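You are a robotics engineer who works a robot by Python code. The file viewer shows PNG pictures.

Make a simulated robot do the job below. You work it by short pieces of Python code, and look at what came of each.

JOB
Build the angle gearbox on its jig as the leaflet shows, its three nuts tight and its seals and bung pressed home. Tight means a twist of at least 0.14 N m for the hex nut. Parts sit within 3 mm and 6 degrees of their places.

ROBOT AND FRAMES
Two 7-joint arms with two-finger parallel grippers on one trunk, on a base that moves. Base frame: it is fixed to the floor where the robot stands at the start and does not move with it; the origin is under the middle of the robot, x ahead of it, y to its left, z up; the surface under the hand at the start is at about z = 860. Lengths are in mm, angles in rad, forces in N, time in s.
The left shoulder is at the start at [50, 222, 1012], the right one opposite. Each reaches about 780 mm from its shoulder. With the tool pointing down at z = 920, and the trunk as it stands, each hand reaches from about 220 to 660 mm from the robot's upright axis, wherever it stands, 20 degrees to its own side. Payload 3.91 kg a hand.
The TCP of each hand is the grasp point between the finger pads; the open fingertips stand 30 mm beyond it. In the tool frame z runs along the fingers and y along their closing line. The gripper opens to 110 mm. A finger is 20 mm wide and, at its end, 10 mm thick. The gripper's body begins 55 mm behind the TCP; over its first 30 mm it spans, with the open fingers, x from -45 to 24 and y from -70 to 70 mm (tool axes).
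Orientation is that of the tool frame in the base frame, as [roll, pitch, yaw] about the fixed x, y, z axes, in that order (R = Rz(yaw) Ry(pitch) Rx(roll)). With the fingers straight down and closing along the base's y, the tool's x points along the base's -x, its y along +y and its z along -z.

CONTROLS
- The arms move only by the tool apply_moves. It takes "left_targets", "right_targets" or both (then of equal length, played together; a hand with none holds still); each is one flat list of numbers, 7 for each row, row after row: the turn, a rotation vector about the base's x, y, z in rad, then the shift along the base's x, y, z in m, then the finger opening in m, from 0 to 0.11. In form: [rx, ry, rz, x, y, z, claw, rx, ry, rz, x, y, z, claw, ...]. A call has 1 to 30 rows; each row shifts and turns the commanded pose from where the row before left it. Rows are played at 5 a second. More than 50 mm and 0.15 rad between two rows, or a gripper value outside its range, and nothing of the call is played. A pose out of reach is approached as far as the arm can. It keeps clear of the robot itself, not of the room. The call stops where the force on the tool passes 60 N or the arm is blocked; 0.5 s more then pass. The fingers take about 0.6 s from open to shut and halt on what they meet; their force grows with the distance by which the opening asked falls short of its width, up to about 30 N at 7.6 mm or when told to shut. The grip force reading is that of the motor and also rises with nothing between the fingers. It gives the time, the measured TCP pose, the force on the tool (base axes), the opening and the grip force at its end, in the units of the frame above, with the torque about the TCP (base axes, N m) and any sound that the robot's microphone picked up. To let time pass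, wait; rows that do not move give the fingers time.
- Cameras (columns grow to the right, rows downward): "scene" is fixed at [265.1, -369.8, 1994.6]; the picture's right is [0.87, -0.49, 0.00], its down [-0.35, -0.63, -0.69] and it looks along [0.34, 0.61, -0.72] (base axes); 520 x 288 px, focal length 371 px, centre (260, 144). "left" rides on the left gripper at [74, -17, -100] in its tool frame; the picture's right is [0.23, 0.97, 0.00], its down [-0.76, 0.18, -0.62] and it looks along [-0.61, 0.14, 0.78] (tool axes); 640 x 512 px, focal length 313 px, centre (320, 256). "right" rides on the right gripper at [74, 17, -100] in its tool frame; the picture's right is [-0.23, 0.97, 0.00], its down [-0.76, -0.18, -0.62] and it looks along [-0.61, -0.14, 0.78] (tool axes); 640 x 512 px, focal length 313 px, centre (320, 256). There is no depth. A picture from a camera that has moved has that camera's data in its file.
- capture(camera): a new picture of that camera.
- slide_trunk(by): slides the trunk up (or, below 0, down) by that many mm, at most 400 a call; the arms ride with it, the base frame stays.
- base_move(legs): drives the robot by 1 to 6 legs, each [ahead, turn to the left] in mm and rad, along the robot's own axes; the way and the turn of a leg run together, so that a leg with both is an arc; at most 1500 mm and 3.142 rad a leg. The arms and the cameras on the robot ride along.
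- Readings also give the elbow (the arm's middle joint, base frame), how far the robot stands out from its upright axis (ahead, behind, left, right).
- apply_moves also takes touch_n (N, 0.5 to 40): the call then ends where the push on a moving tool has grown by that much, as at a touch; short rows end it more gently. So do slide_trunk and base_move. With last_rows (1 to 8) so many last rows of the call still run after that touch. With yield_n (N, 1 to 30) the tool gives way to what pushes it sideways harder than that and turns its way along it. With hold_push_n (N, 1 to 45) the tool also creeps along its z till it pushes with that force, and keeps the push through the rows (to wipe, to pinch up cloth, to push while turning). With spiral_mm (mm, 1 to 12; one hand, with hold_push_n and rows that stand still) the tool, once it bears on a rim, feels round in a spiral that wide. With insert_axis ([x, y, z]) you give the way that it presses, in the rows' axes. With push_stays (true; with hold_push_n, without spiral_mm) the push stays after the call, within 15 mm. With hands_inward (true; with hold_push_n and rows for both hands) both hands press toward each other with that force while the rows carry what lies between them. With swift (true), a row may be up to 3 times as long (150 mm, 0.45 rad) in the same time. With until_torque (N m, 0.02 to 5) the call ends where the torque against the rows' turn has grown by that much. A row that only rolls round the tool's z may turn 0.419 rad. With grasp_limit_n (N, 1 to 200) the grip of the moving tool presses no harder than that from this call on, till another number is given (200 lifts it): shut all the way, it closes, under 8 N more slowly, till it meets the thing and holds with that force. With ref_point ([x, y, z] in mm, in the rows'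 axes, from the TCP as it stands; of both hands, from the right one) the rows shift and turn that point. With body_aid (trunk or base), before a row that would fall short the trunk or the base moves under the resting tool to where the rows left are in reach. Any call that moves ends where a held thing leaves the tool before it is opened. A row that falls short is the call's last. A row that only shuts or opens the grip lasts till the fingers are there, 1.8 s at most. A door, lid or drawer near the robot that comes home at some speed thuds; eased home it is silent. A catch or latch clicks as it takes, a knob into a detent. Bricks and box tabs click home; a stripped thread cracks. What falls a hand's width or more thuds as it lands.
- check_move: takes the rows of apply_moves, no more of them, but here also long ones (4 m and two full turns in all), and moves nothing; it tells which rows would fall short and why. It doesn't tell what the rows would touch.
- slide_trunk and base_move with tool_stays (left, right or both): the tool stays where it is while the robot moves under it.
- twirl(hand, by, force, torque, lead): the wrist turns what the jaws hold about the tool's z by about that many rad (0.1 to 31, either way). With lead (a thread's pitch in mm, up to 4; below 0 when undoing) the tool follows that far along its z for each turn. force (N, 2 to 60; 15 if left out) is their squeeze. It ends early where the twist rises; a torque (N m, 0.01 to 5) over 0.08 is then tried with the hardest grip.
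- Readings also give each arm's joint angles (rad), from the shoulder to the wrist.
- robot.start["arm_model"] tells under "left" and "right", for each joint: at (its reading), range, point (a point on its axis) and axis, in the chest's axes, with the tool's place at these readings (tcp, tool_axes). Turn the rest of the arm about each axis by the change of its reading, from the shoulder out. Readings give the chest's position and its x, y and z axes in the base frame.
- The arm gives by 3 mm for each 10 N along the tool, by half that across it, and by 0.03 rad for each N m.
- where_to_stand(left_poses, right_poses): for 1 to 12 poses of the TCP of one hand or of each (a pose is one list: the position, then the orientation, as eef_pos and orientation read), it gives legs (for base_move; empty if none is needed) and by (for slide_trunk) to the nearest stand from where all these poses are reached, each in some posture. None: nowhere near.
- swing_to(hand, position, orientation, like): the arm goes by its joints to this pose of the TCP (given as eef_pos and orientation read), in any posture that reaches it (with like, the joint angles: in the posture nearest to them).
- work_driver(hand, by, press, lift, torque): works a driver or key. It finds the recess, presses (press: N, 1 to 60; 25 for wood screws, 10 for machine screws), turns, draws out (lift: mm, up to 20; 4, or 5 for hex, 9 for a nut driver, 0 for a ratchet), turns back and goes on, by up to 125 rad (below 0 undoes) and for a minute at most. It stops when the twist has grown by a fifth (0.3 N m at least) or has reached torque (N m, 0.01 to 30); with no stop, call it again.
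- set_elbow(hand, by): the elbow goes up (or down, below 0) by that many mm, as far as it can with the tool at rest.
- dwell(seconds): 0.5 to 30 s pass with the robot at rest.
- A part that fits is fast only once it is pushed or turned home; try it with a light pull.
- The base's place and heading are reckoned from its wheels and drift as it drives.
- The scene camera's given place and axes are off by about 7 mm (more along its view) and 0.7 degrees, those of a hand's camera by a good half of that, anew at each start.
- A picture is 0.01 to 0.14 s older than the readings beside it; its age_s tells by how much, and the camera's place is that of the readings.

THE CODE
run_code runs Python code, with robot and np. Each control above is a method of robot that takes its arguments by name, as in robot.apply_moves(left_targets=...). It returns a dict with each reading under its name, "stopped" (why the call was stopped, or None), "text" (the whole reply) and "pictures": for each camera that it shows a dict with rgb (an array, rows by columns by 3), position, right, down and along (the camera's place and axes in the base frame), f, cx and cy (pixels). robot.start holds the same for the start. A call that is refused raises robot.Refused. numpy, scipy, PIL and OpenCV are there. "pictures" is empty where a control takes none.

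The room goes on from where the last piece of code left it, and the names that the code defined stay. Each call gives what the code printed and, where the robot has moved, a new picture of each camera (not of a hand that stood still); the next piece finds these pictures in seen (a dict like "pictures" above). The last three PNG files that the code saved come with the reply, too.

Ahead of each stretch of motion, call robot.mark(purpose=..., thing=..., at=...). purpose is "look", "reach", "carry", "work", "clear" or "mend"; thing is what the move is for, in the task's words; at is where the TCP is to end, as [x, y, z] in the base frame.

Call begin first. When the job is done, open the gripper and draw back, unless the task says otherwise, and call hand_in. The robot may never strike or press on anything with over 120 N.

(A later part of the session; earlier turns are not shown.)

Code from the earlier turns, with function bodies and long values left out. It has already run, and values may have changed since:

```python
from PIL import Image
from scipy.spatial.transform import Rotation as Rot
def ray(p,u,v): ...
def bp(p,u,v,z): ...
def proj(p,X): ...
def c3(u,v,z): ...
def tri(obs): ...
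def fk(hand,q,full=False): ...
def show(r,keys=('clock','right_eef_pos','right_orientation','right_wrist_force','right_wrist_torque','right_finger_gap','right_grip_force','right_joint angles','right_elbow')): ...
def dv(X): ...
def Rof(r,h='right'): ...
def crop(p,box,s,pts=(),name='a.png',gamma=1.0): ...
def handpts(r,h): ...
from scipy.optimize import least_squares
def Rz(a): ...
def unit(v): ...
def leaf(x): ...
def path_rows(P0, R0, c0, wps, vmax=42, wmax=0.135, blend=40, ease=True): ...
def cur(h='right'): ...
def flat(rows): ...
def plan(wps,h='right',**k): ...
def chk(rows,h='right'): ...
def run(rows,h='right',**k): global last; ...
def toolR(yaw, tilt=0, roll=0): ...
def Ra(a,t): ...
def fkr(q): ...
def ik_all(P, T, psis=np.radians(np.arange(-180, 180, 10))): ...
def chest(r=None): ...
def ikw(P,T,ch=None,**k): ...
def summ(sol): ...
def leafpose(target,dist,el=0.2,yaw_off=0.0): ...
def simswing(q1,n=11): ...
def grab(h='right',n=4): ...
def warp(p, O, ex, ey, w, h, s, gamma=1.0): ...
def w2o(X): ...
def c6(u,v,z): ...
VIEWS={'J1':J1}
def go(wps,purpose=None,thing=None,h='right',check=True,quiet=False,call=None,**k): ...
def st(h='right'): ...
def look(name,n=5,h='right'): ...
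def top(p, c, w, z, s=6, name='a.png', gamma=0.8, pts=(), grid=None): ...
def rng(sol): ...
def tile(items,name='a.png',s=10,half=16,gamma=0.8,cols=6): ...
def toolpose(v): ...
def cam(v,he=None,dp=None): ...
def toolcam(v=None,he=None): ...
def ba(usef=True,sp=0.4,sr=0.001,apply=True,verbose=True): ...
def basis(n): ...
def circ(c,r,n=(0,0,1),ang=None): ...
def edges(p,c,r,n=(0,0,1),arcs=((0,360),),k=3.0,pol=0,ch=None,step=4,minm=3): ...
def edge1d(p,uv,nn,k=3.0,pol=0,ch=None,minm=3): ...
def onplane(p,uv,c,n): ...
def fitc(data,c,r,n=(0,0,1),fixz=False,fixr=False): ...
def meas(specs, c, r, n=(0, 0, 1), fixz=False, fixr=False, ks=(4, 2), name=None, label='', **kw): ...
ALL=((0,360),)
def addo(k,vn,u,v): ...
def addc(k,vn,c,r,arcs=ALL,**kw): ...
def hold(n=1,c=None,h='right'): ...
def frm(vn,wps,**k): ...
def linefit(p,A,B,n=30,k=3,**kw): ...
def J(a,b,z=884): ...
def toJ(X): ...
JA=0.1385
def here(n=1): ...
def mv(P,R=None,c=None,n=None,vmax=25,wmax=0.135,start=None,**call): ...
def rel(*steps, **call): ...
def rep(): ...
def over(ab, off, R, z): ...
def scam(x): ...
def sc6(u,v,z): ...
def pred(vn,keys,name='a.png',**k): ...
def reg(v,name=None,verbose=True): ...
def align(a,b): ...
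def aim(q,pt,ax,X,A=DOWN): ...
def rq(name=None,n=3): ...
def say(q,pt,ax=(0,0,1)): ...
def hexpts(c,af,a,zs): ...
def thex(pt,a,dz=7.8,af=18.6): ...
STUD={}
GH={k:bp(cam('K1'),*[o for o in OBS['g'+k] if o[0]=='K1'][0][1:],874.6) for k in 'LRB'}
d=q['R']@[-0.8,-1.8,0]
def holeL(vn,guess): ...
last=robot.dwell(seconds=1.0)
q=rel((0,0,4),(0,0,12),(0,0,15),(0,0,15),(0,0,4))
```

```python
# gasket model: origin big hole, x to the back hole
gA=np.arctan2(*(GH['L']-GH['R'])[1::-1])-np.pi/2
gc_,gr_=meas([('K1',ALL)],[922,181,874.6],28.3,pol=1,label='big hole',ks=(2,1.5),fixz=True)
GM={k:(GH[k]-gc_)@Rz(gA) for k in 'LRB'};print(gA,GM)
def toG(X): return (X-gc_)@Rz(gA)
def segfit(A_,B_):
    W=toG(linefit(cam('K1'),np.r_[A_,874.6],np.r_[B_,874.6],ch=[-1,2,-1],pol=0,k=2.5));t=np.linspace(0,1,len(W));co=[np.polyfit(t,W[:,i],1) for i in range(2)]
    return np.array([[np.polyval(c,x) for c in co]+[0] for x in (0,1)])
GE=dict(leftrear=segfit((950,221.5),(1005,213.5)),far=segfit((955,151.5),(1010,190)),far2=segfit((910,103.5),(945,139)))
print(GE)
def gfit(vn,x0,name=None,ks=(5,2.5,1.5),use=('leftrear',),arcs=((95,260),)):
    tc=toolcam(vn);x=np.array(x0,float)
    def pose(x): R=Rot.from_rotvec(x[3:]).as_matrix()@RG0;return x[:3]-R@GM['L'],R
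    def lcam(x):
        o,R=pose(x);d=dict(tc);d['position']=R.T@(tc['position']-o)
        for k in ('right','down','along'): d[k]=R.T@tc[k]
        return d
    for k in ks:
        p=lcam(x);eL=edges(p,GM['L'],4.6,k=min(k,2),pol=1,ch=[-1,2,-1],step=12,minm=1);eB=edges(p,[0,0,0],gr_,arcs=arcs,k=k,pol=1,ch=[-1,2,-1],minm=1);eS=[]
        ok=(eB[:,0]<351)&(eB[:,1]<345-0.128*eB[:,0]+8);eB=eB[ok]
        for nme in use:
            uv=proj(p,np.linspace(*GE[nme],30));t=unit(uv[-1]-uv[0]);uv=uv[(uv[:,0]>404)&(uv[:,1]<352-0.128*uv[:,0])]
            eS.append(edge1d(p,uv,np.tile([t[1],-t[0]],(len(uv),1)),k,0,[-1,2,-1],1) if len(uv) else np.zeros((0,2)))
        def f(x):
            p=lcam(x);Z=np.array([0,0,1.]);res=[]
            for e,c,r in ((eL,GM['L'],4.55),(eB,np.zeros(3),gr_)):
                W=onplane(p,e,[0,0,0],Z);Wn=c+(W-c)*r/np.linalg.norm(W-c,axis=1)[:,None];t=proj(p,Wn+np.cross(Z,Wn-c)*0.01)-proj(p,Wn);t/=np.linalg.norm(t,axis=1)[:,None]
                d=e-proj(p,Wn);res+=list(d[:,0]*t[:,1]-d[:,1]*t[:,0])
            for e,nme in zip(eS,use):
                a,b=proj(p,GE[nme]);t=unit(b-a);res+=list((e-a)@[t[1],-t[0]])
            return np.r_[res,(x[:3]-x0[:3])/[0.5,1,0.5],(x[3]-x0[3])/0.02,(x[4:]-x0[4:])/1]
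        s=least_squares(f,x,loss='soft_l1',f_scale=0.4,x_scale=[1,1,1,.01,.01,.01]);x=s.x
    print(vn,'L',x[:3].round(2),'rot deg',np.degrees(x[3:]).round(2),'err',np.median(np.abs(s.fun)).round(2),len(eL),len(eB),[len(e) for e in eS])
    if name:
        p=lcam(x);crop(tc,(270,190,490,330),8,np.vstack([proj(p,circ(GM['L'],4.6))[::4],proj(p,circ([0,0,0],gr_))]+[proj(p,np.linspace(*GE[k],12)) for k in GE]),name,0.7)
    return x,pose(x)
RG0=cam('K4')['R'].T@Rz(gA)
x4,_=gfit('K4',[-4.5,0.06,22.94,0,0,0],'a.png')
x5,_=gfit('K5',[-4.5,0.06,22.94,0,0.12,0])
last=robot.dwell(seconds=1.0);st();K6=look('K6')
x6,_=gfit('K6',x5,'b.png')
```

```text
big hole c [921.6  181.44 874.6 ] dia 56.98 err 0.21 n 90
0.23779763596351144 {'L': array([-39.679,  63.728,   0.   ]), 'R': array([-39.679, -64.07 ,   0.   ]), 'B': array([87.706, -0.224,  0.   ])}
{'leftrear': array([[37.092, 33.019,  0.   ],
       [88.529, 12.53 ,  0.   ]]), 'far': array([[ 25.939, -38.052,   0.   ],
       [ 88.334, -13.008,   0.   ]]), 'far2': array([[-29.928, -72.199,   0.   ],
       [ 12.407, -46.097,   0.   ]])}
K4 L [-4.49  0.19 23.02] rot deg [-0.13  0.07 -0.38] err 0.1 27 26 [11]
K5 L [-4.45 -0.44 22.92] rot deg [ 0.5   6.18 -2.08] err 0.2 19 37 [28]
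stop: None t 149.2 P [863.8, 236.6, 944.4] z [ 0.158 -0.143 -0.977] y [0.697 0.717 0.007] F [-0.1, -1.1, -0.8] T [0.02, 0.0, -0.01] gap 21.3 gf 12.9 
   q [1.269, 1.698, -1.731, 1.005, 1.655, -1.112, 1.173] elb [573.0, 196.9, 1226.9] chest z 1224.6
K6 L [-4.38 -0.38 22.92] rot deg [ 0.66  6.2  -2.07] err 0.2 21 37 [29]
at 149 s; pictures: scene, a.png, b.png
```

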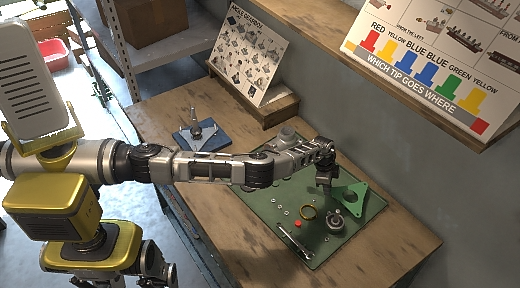

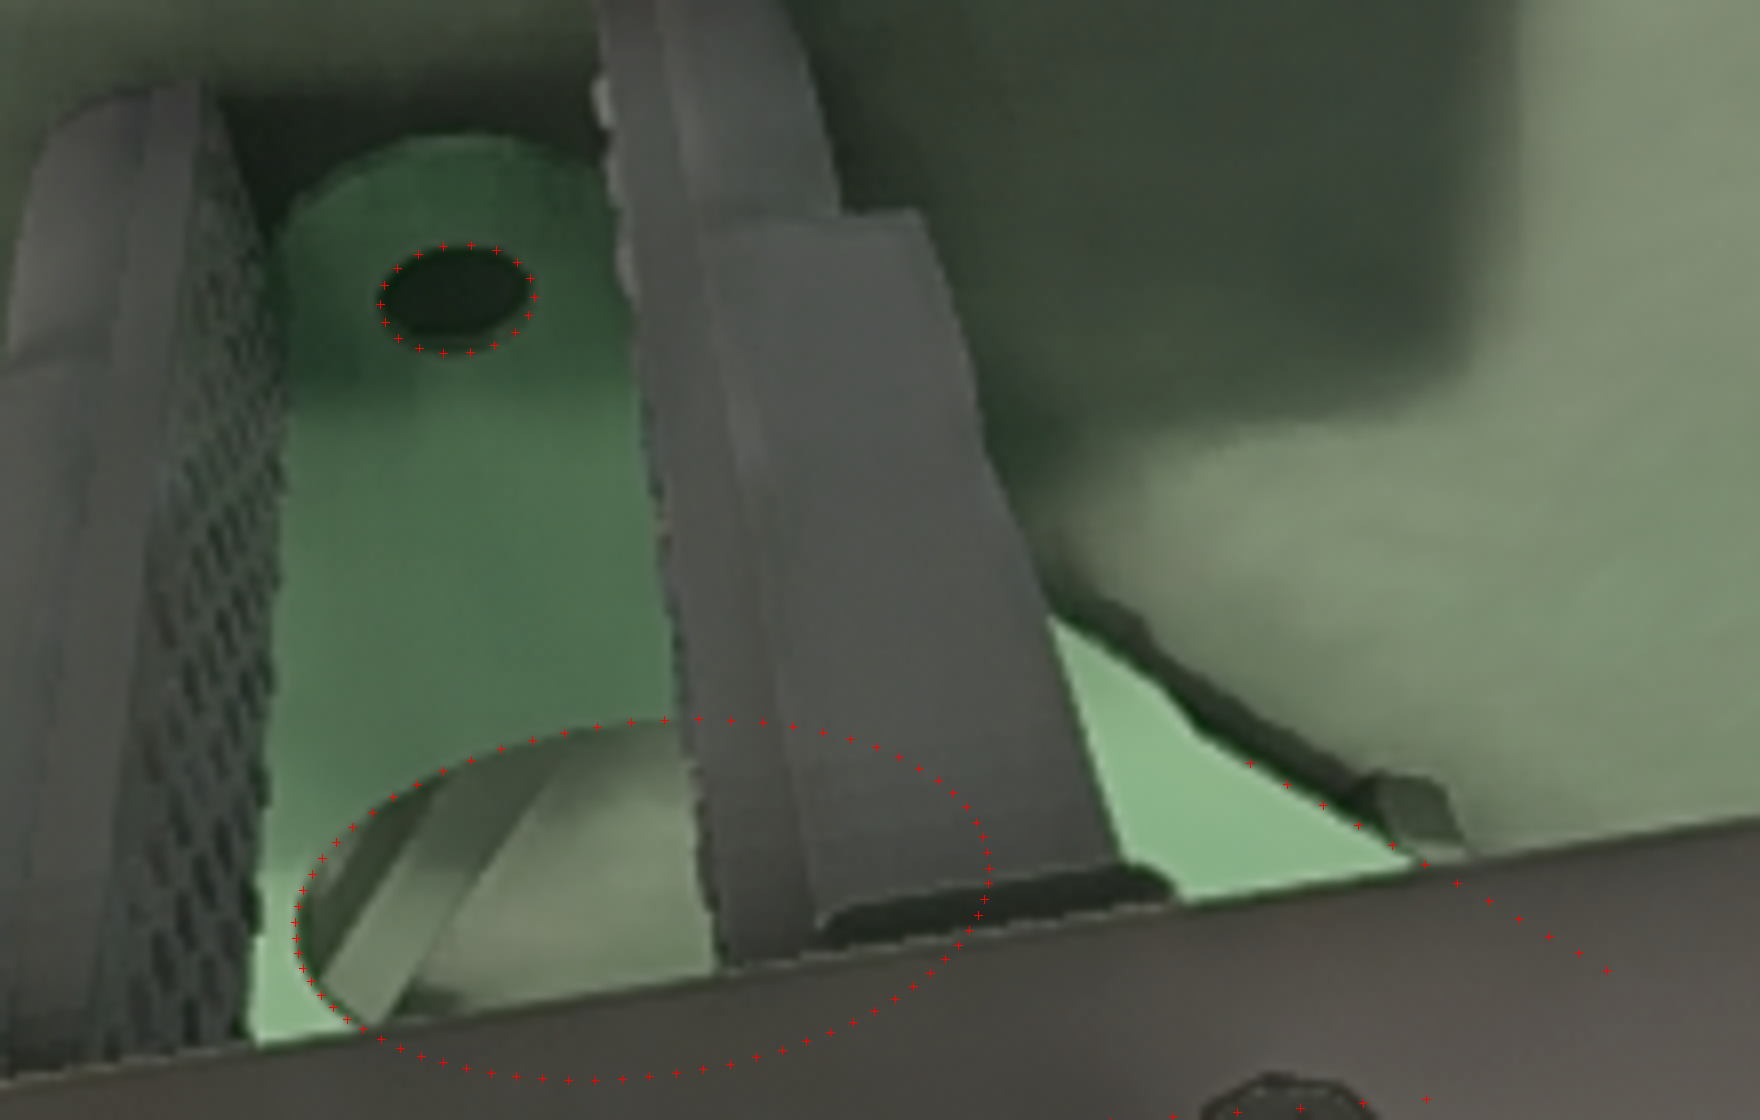

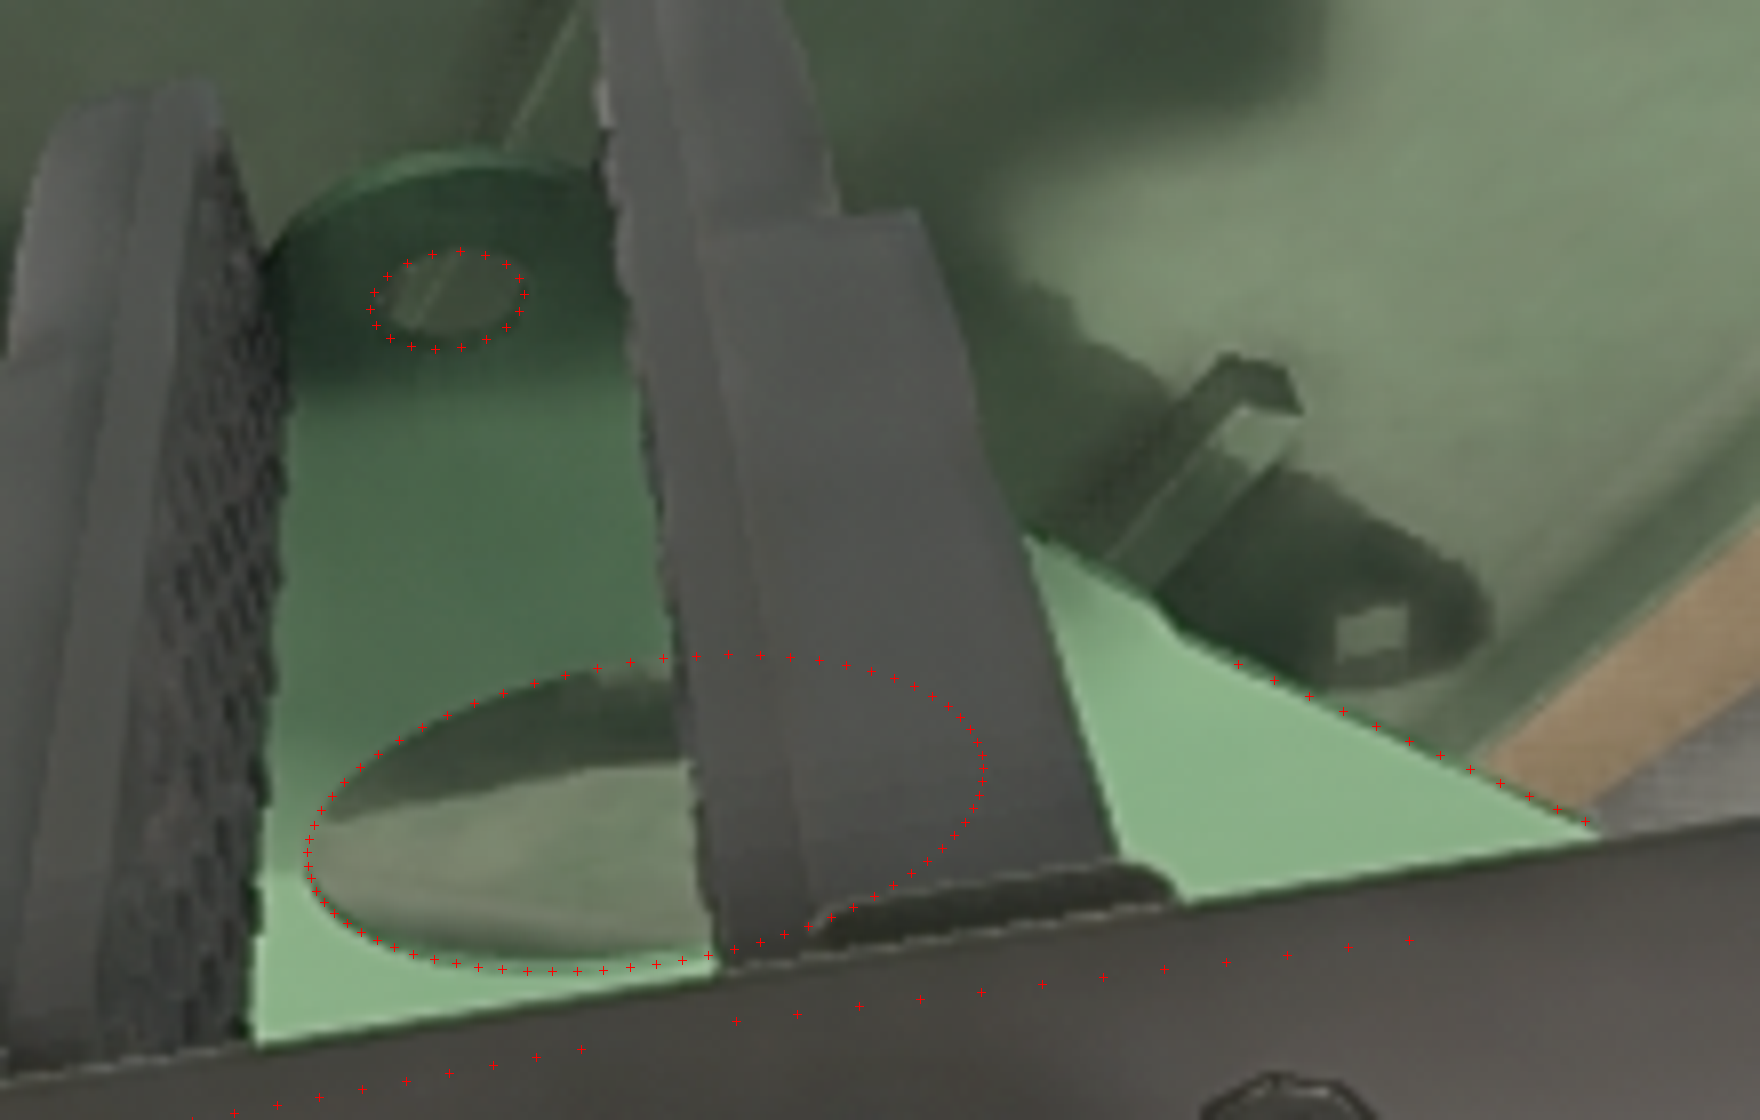

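```python
def gpose(x):
    R=Rot.from_rotvec(x[3:]).as_matrix()@RG0;return x[:3]-R@GM['L'],R
SJ={k:toJ(STUD[k]) for k in 'LRB'}
# best fit of the hole pattern to the studs
def f(x): return np.concatenate([(Rz(x[2])@GM[k])[:2]+x[:2]-SJ[k][:2] for k in 'LRB'])
s=least_squares(f,[0,0,0]);CJ=s.x;print(CJ,s.fun)
def gtarget(x,z):
    o,Rg=gpose(x);R=Rz(JA+CJ[2])@Rg.T;return J(CJ[0],CJ[1],z)-R@o,R
xg=np.r_[-4.45,0.1,22.95,np.radians([0.3,6.2,-1.5])]
Pj,Rj=gtarget(xg,1075);print(Pj,Rj[:,2]);P,R=cur()
wps=[(P+[-15,25,90],None,0),((720,440,1110),Rj,0),(Pj+[20,-40,12],Rj,0),(Pj,Rj,0)]
chk(plan(wps+[(Pj-[0,0,170],Rj,0)],vmax=30));print(summ(ikw(Pj,Rj)),summ(ikw(Pj-[0,0,175],Rj)))
for s in ikw(Pj,Rj):
    if s[1:3]==(0,0): print(s[0],s[3])
```

```text
[0.84  0.614 0.001] [-0.059 -0.079  0.188  0.203 -0.129 -0.125]
[ 494.413  784.356 1095.347] [ 0.213 -0.235 -0.948]
32 rows: every row is in reach
{(0, 0): [90, 100, 110, 120, 130, 140], (0, 1): [90, 100, 110, 120, 130, 140]} {(0, 0): [-20, 50, 60, 70, 80, 90, 100, 110, 120, 130, 140], (0, 1): [-20, 50, 60, 70, 80, 90, 100, 110, 120, 130, 140]}
90 [ 1.662  0.401 -1.546  1.268  1.51  -1.953  2.807]
100 [ 1.772  0.394 -1.731  1.268  1.649 -1.849  2.806]
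110 [ 1.878  0.368 -1.912  1.268  1.785 -1.745  2.791]
120 [ 1.976  0.326 -2.087  1.268  1.921 -1.644  2.761]
130 [ 2.064  0.269 -2.255  1.268  2.059 -1.548  2.719]
140 [ 2.139  0.198 -2.414  1.268  2.203 -1.459  2.663]
at 149 s; pictures: scene
```

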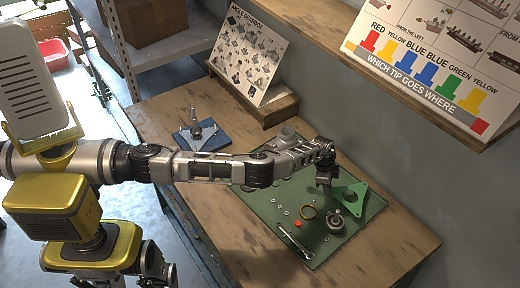

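```python
go(wps,'carry','gasket',vmax=30,blend=45)
K7=look('K7');q=reg('K7')
x7,(o,Rg)=gfit('K7',xg,'b.png')
def gsay(q,x):
    o,Rg=gpose(x)
    for k in 'LRB':
        X=toJ(q['P']+q['R']@(o+Rg@GM[k]));print('  ',k,(X[:2]-SJ[k][:2]).round(2),X[2].round(1),end='')
    print('  centre',toJ(q['P']+q['R']@o).round(2))
gsay(q,x7)
```

```text
26 rows: every row is in reach
stop: None t 154.9 P [496.1, 783.8, 1095.7] z [ 0.206 -0.236 -0.95 ] y [0.778 0.628 0.013] F [-0.3, 0.1, -0.1] T [0.05, 0.02, 0.03] gap 21.3 gf 13.1 
   q [1.848, 0.384, -1.859, 1.272, 1.751, -1.773, 2.793] elb [531.1, 548.1, 1297.6] chest z 1225.0
   > right joints allow a turn about the tool's z of: [0.175, -5.76]
reg [55, 30] d [-0.67  0.42 -0.27] [0.8 1.3 0.1] bias 0.73 cost 4.2 TCP in J [ -44.23   73.24 1095.89] z [ 0.17  -0.261 -0.95 ]
K7 L [-3.99 -0.07 22.98] rot deg [ 2.1   6.87 -1.33] err 0.17 29 23 [30]
   L [ 0.38 -0.45] 1075.3   R [-0.71 -0.16] 1075.8   B [-0.47 -1.84] 1070.3  centre [   0.58   -0.17 1073.93]
at 155 s; pictures: scene, right, b.png
```

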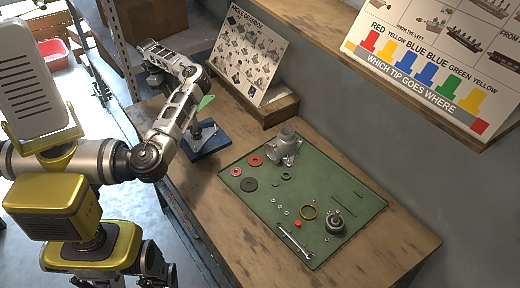

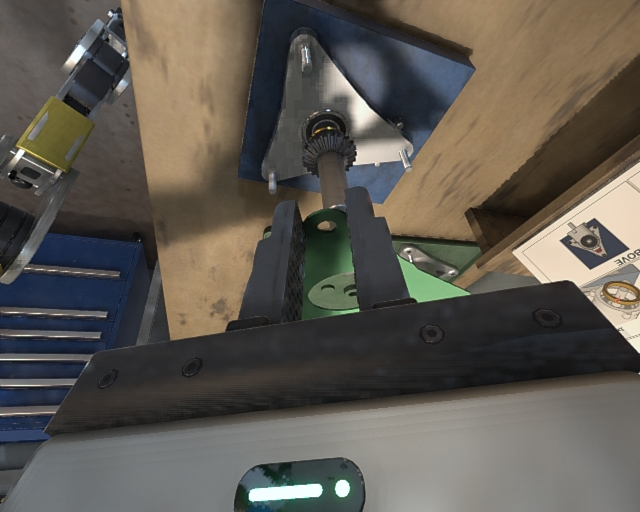

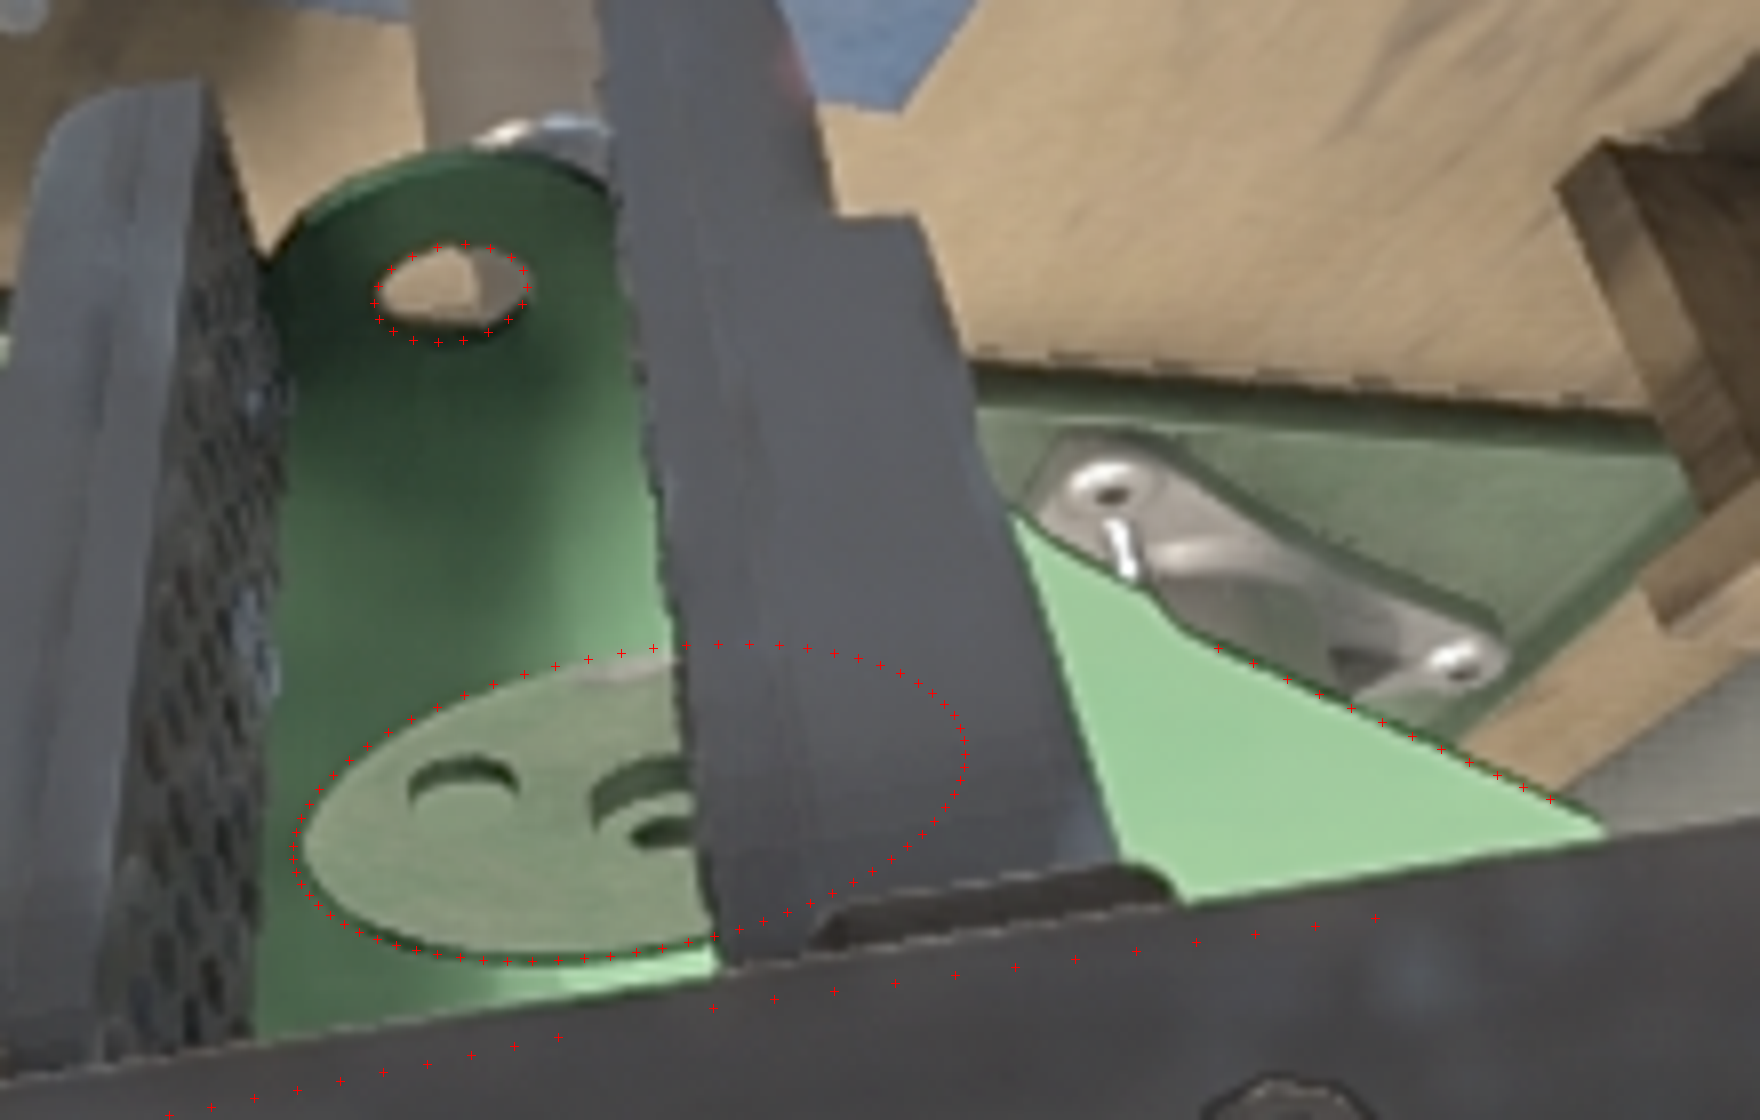

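```python
print(list(VIEWS.keys()))
print(st())
```

```text
['J1', 'J2', 'T1', 'T2', 'C1', 'C2', 'C3', 'C4', 'C5', 'B1', 'B2', 'B3', 'B4', 'B5', 'B6', 'S1', 'S2', 'S3', 'S4', 'S5', 'M1', 'M2', 'M3', 'M4', 'M5', 'M6', 'M7', 'M8', 'G1', 'G2', 'G3', 'G4', 'G5', 'G6', 'G7', 'G8', 'V1', 'V2', 'V3', 'V4', 'V5', 'K1', 'K2', 'K3', 'K4', 'K5', 'K6', 'K7']
stop: None t 154.9 P [496.1, 783.8, 1095.7] z [ 0.206 -0.236 -0.95 ] y [0.778 0.628 0.013] F [-0.3, 0.1, -0.1] T [0.05, 0.02, 0.03] gap 21.3 gf 13.1 
   q [1.848, 0.384, -1.859, 1.272, 1.751, -1.773, 2.793] elb [531.1, 548.1, 1297.6] chest z 1225.0
   > right joints allow a turn about the tool's z of: [0.175, -5.76]
None
at 155 s; pictures: none, as the robot has not moved
```

```python
from PIL import Image
q=cam('K7'); print(q.keys())
Image.fromarray(q['rgb']).resize((1280,1024)).save('a.png')
```

```text
dict_keys(['position', 'right', 'down', 'along', 'f', 'cx', 'cy', 'rgb', 'P', 'R'])
at 155 s; pictures: a.png
```

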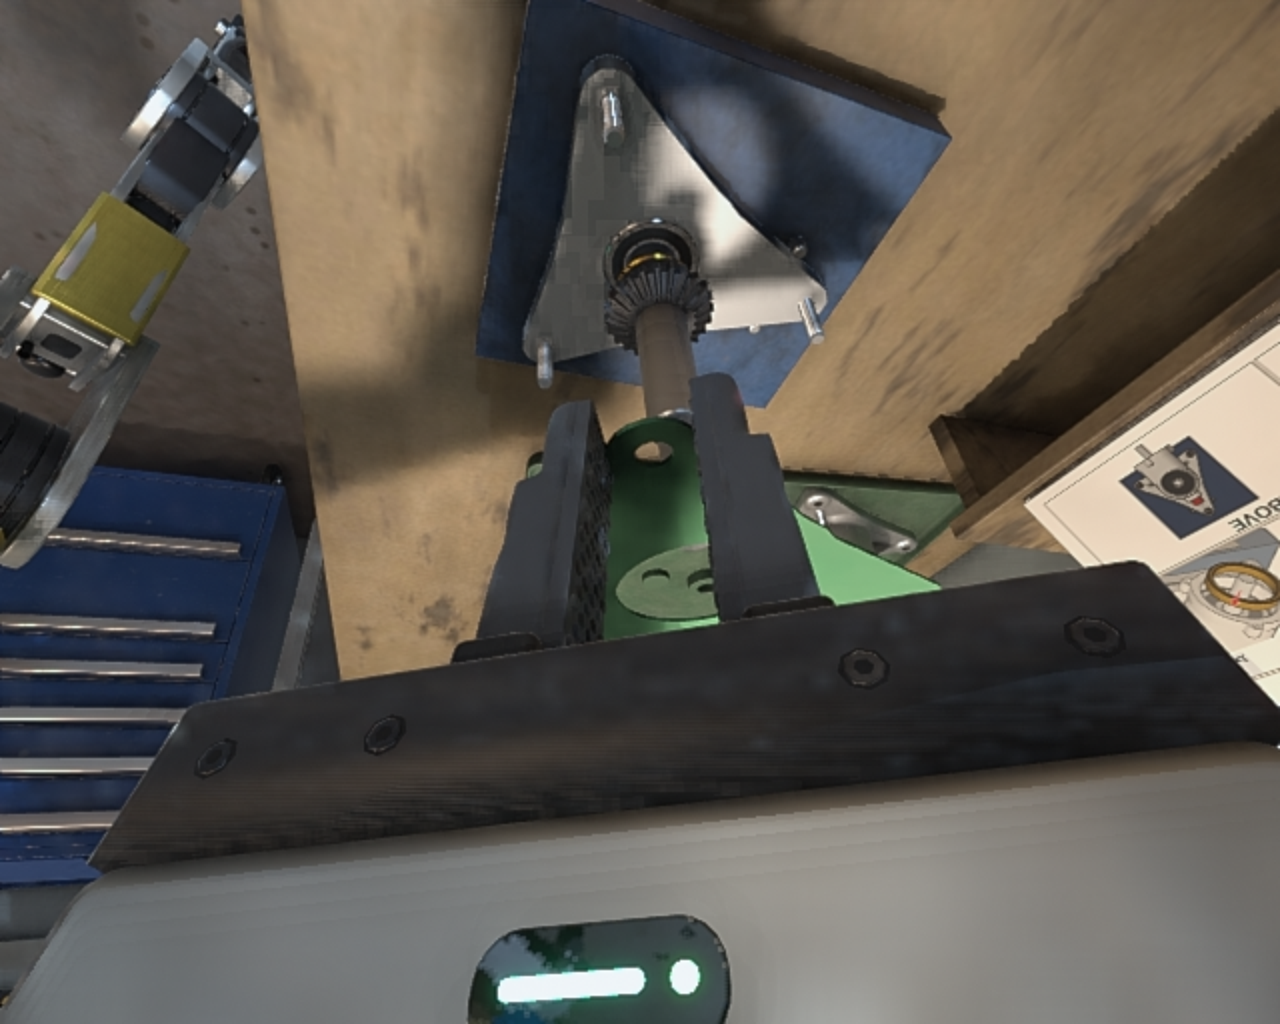

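```python
q=cam('K7')
xm=np.array(x7,float); xm[3]=np.radians(1.2); xm[4]=np.radians(6.6)
P,R=gtarget(xm,937)
print(P.round(2), np.degrees(Rot.from_matrix(R@q['R'].T).as_rotvec()).round(2), (P-q['P']).round(2))
P1,R1=gtarget(xm,1040)
go([(P1,R1,0),(P,R,0)],'carry','gasket onto the studs',vmax=25,call=dict(touch_n=4))
look('K8');x8,_=gfit('K8',xm,'a.png');q=reg(VIEWS['K8']);gsay(q,x8);gsay(cam('K8'),x8)
Image.fromarray(cam('K8')['rgb']).resize((1280,1024)).save('b.png')
```

```text
[494.43 784.   957.45] [ 0.21 -1.44  0.37] [  -1.06    0.18 -138.45]
7 rows: every row is in reach
stop: None t 160.8 P [496.0, 784.3, 956.8] z [ 0.226 -0.233 -0.946] y [0.773 0.634 0.029] F [0.4, 0.3, 0.4] T [-0.02, 0.02, 0.01] gap 21.3 gf 13.2 
   q [1.628, 0.344, -1.972, 1.246, 1.621, -1.534, 2.843] elb [530.1, 566.7, 1230.3] chest z 1221.6
   > right joints allow a turn about the tool's z of: [0.175, -5.76]
K8 L [-4.06  0.12 22.84] rot deg [ 1.28  6.59 -1.79] err 0.2 30 37 [30]
reg [34, 5] d [-0.45  0.05 -0.27] [ 0.6  0.6 -0.3] bias 0.49 cost 2.0 TCP in J [-44.82  73.91 957.48] z [ 0.191 -0.26  -0.947]
   L [0.44 0.33] 937.2   R [1.8  0.62] 937.5   B [0.92 1.39] 936.3  centre [  1.89   1.37 937.01]
   L [0.44 0.33] 937.2   R [1.8  0.62] 937.5   B [0.92 1.39] 936.3  centre [  1.89   1.37 937.01]
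at 161 s; pictures: scene, right, a.png, b.png
```

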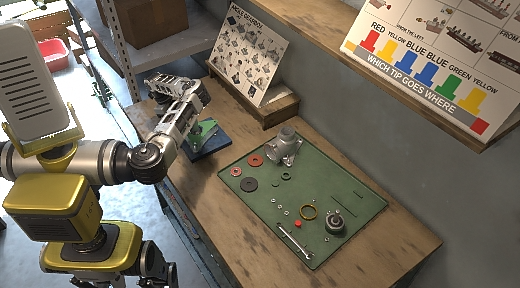

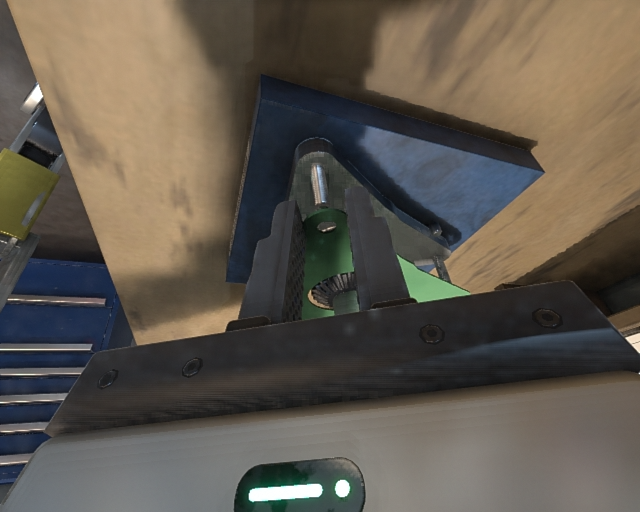

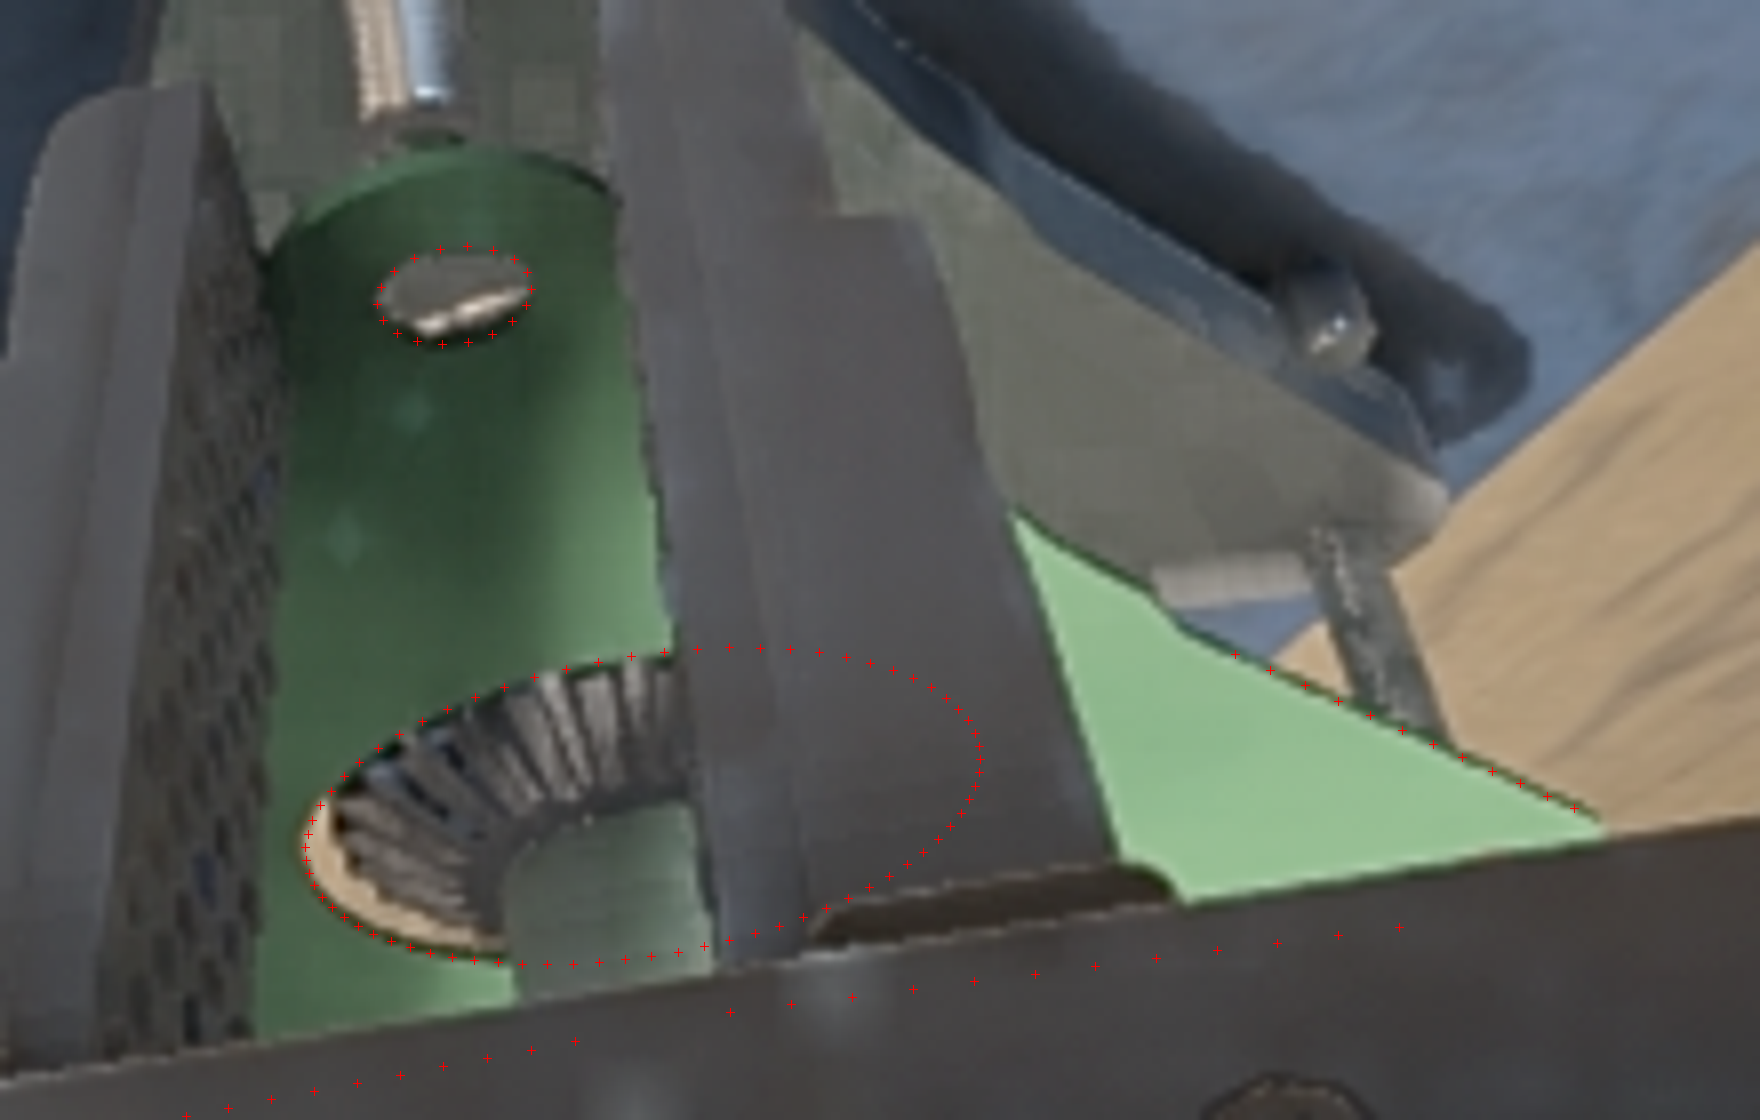

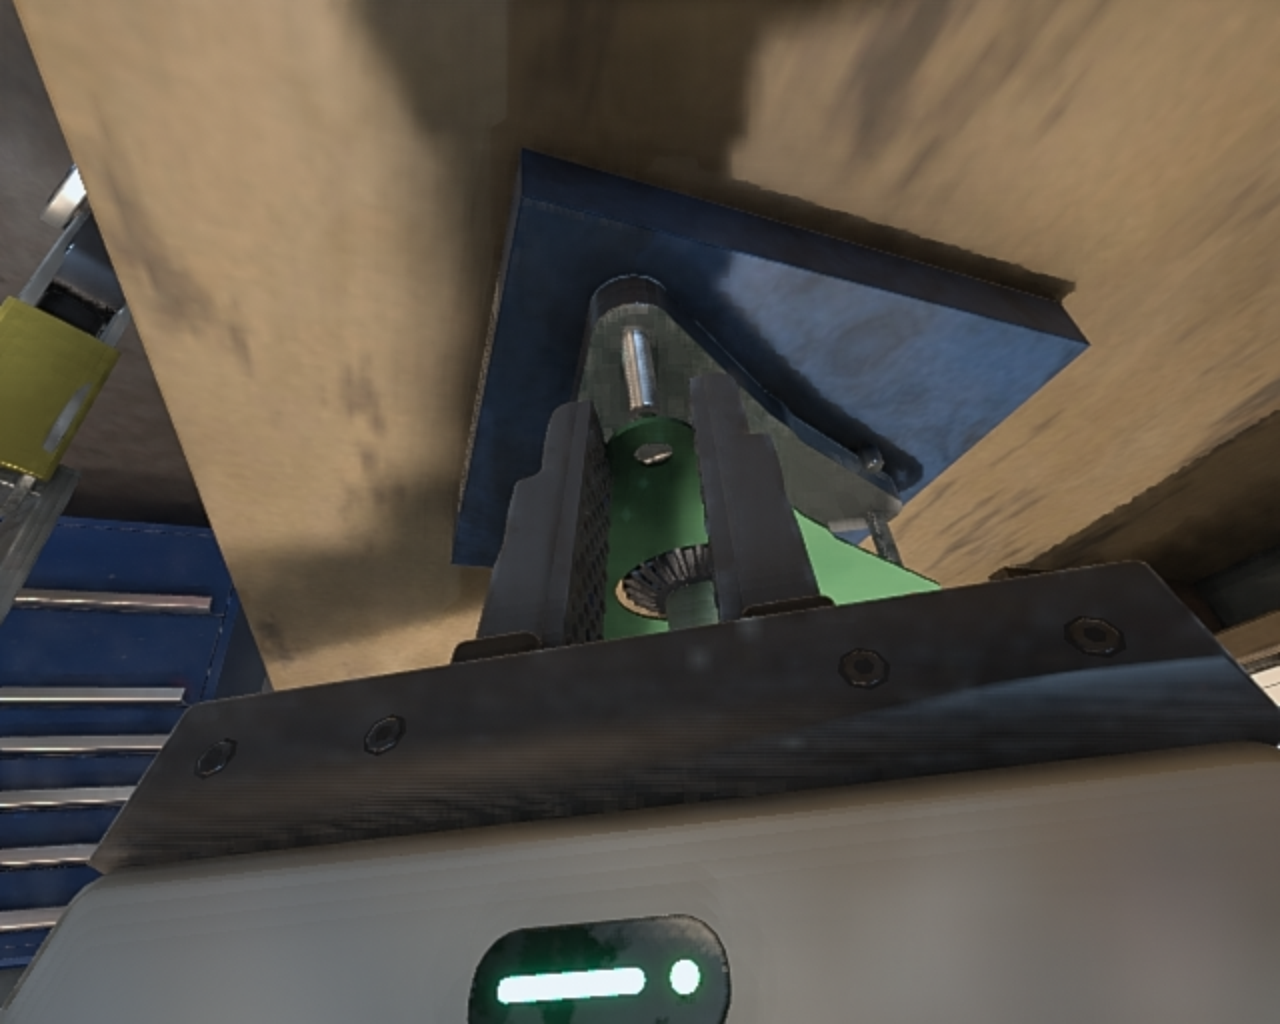

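```python
q=cam('K8')
P,R=gtarget(x8,928.5)
print((P-q['P']).round(2), np.degrees(Rot.from_matrix(R@q['R'].T).as_rotvec()).round(2))
q=mv(P,R,0,start=q,touch_n=3)
look('K9');x9,_=gfit('K9',x8,'a.png');q=reg(VIEWS['K9']);gsay(q,x9)
crop(cam('K9'),(270,150,490,330),7,[proj(cam('K9'),J(SJ[k][0],SJ[k][1],925.1)) for k in 'LB'],'b.png',0.7)
```

```text
[-0.53 -0.49 -8.7 ] [ 0.22 -0.45 -0.5 ]
  now [494.55 783.49 948.38] J [-45.21  73.05 948.38] z [ 0.236 -0.23  -0.944] F [0.3, 0.5, -0.6] T [0.01, 0.01, 0.01] gap 21.3 None
K9 L [-4.12  0.   22.77] rot deg [ 1.37  6.61 -1.84] err 0.12 28 33 [30]
reg [32, 8] d [-0.2  -0.12 -0.05] [ 0.6  1.2 -0.3] bias 0.45 cost 4.7 TCP in J [-45.42  72.96 948.33] z [ 0.201 -0.26  -0.945]
   L [-0.04 -0.7 ] 928.2   R [ 0.4  -0.42] 928.3   B [-0.02 -0.55] 928.6  centre [  0.95   0.05 928.35]
at 162 s; pictures: scene, right, a.png, b.png
```

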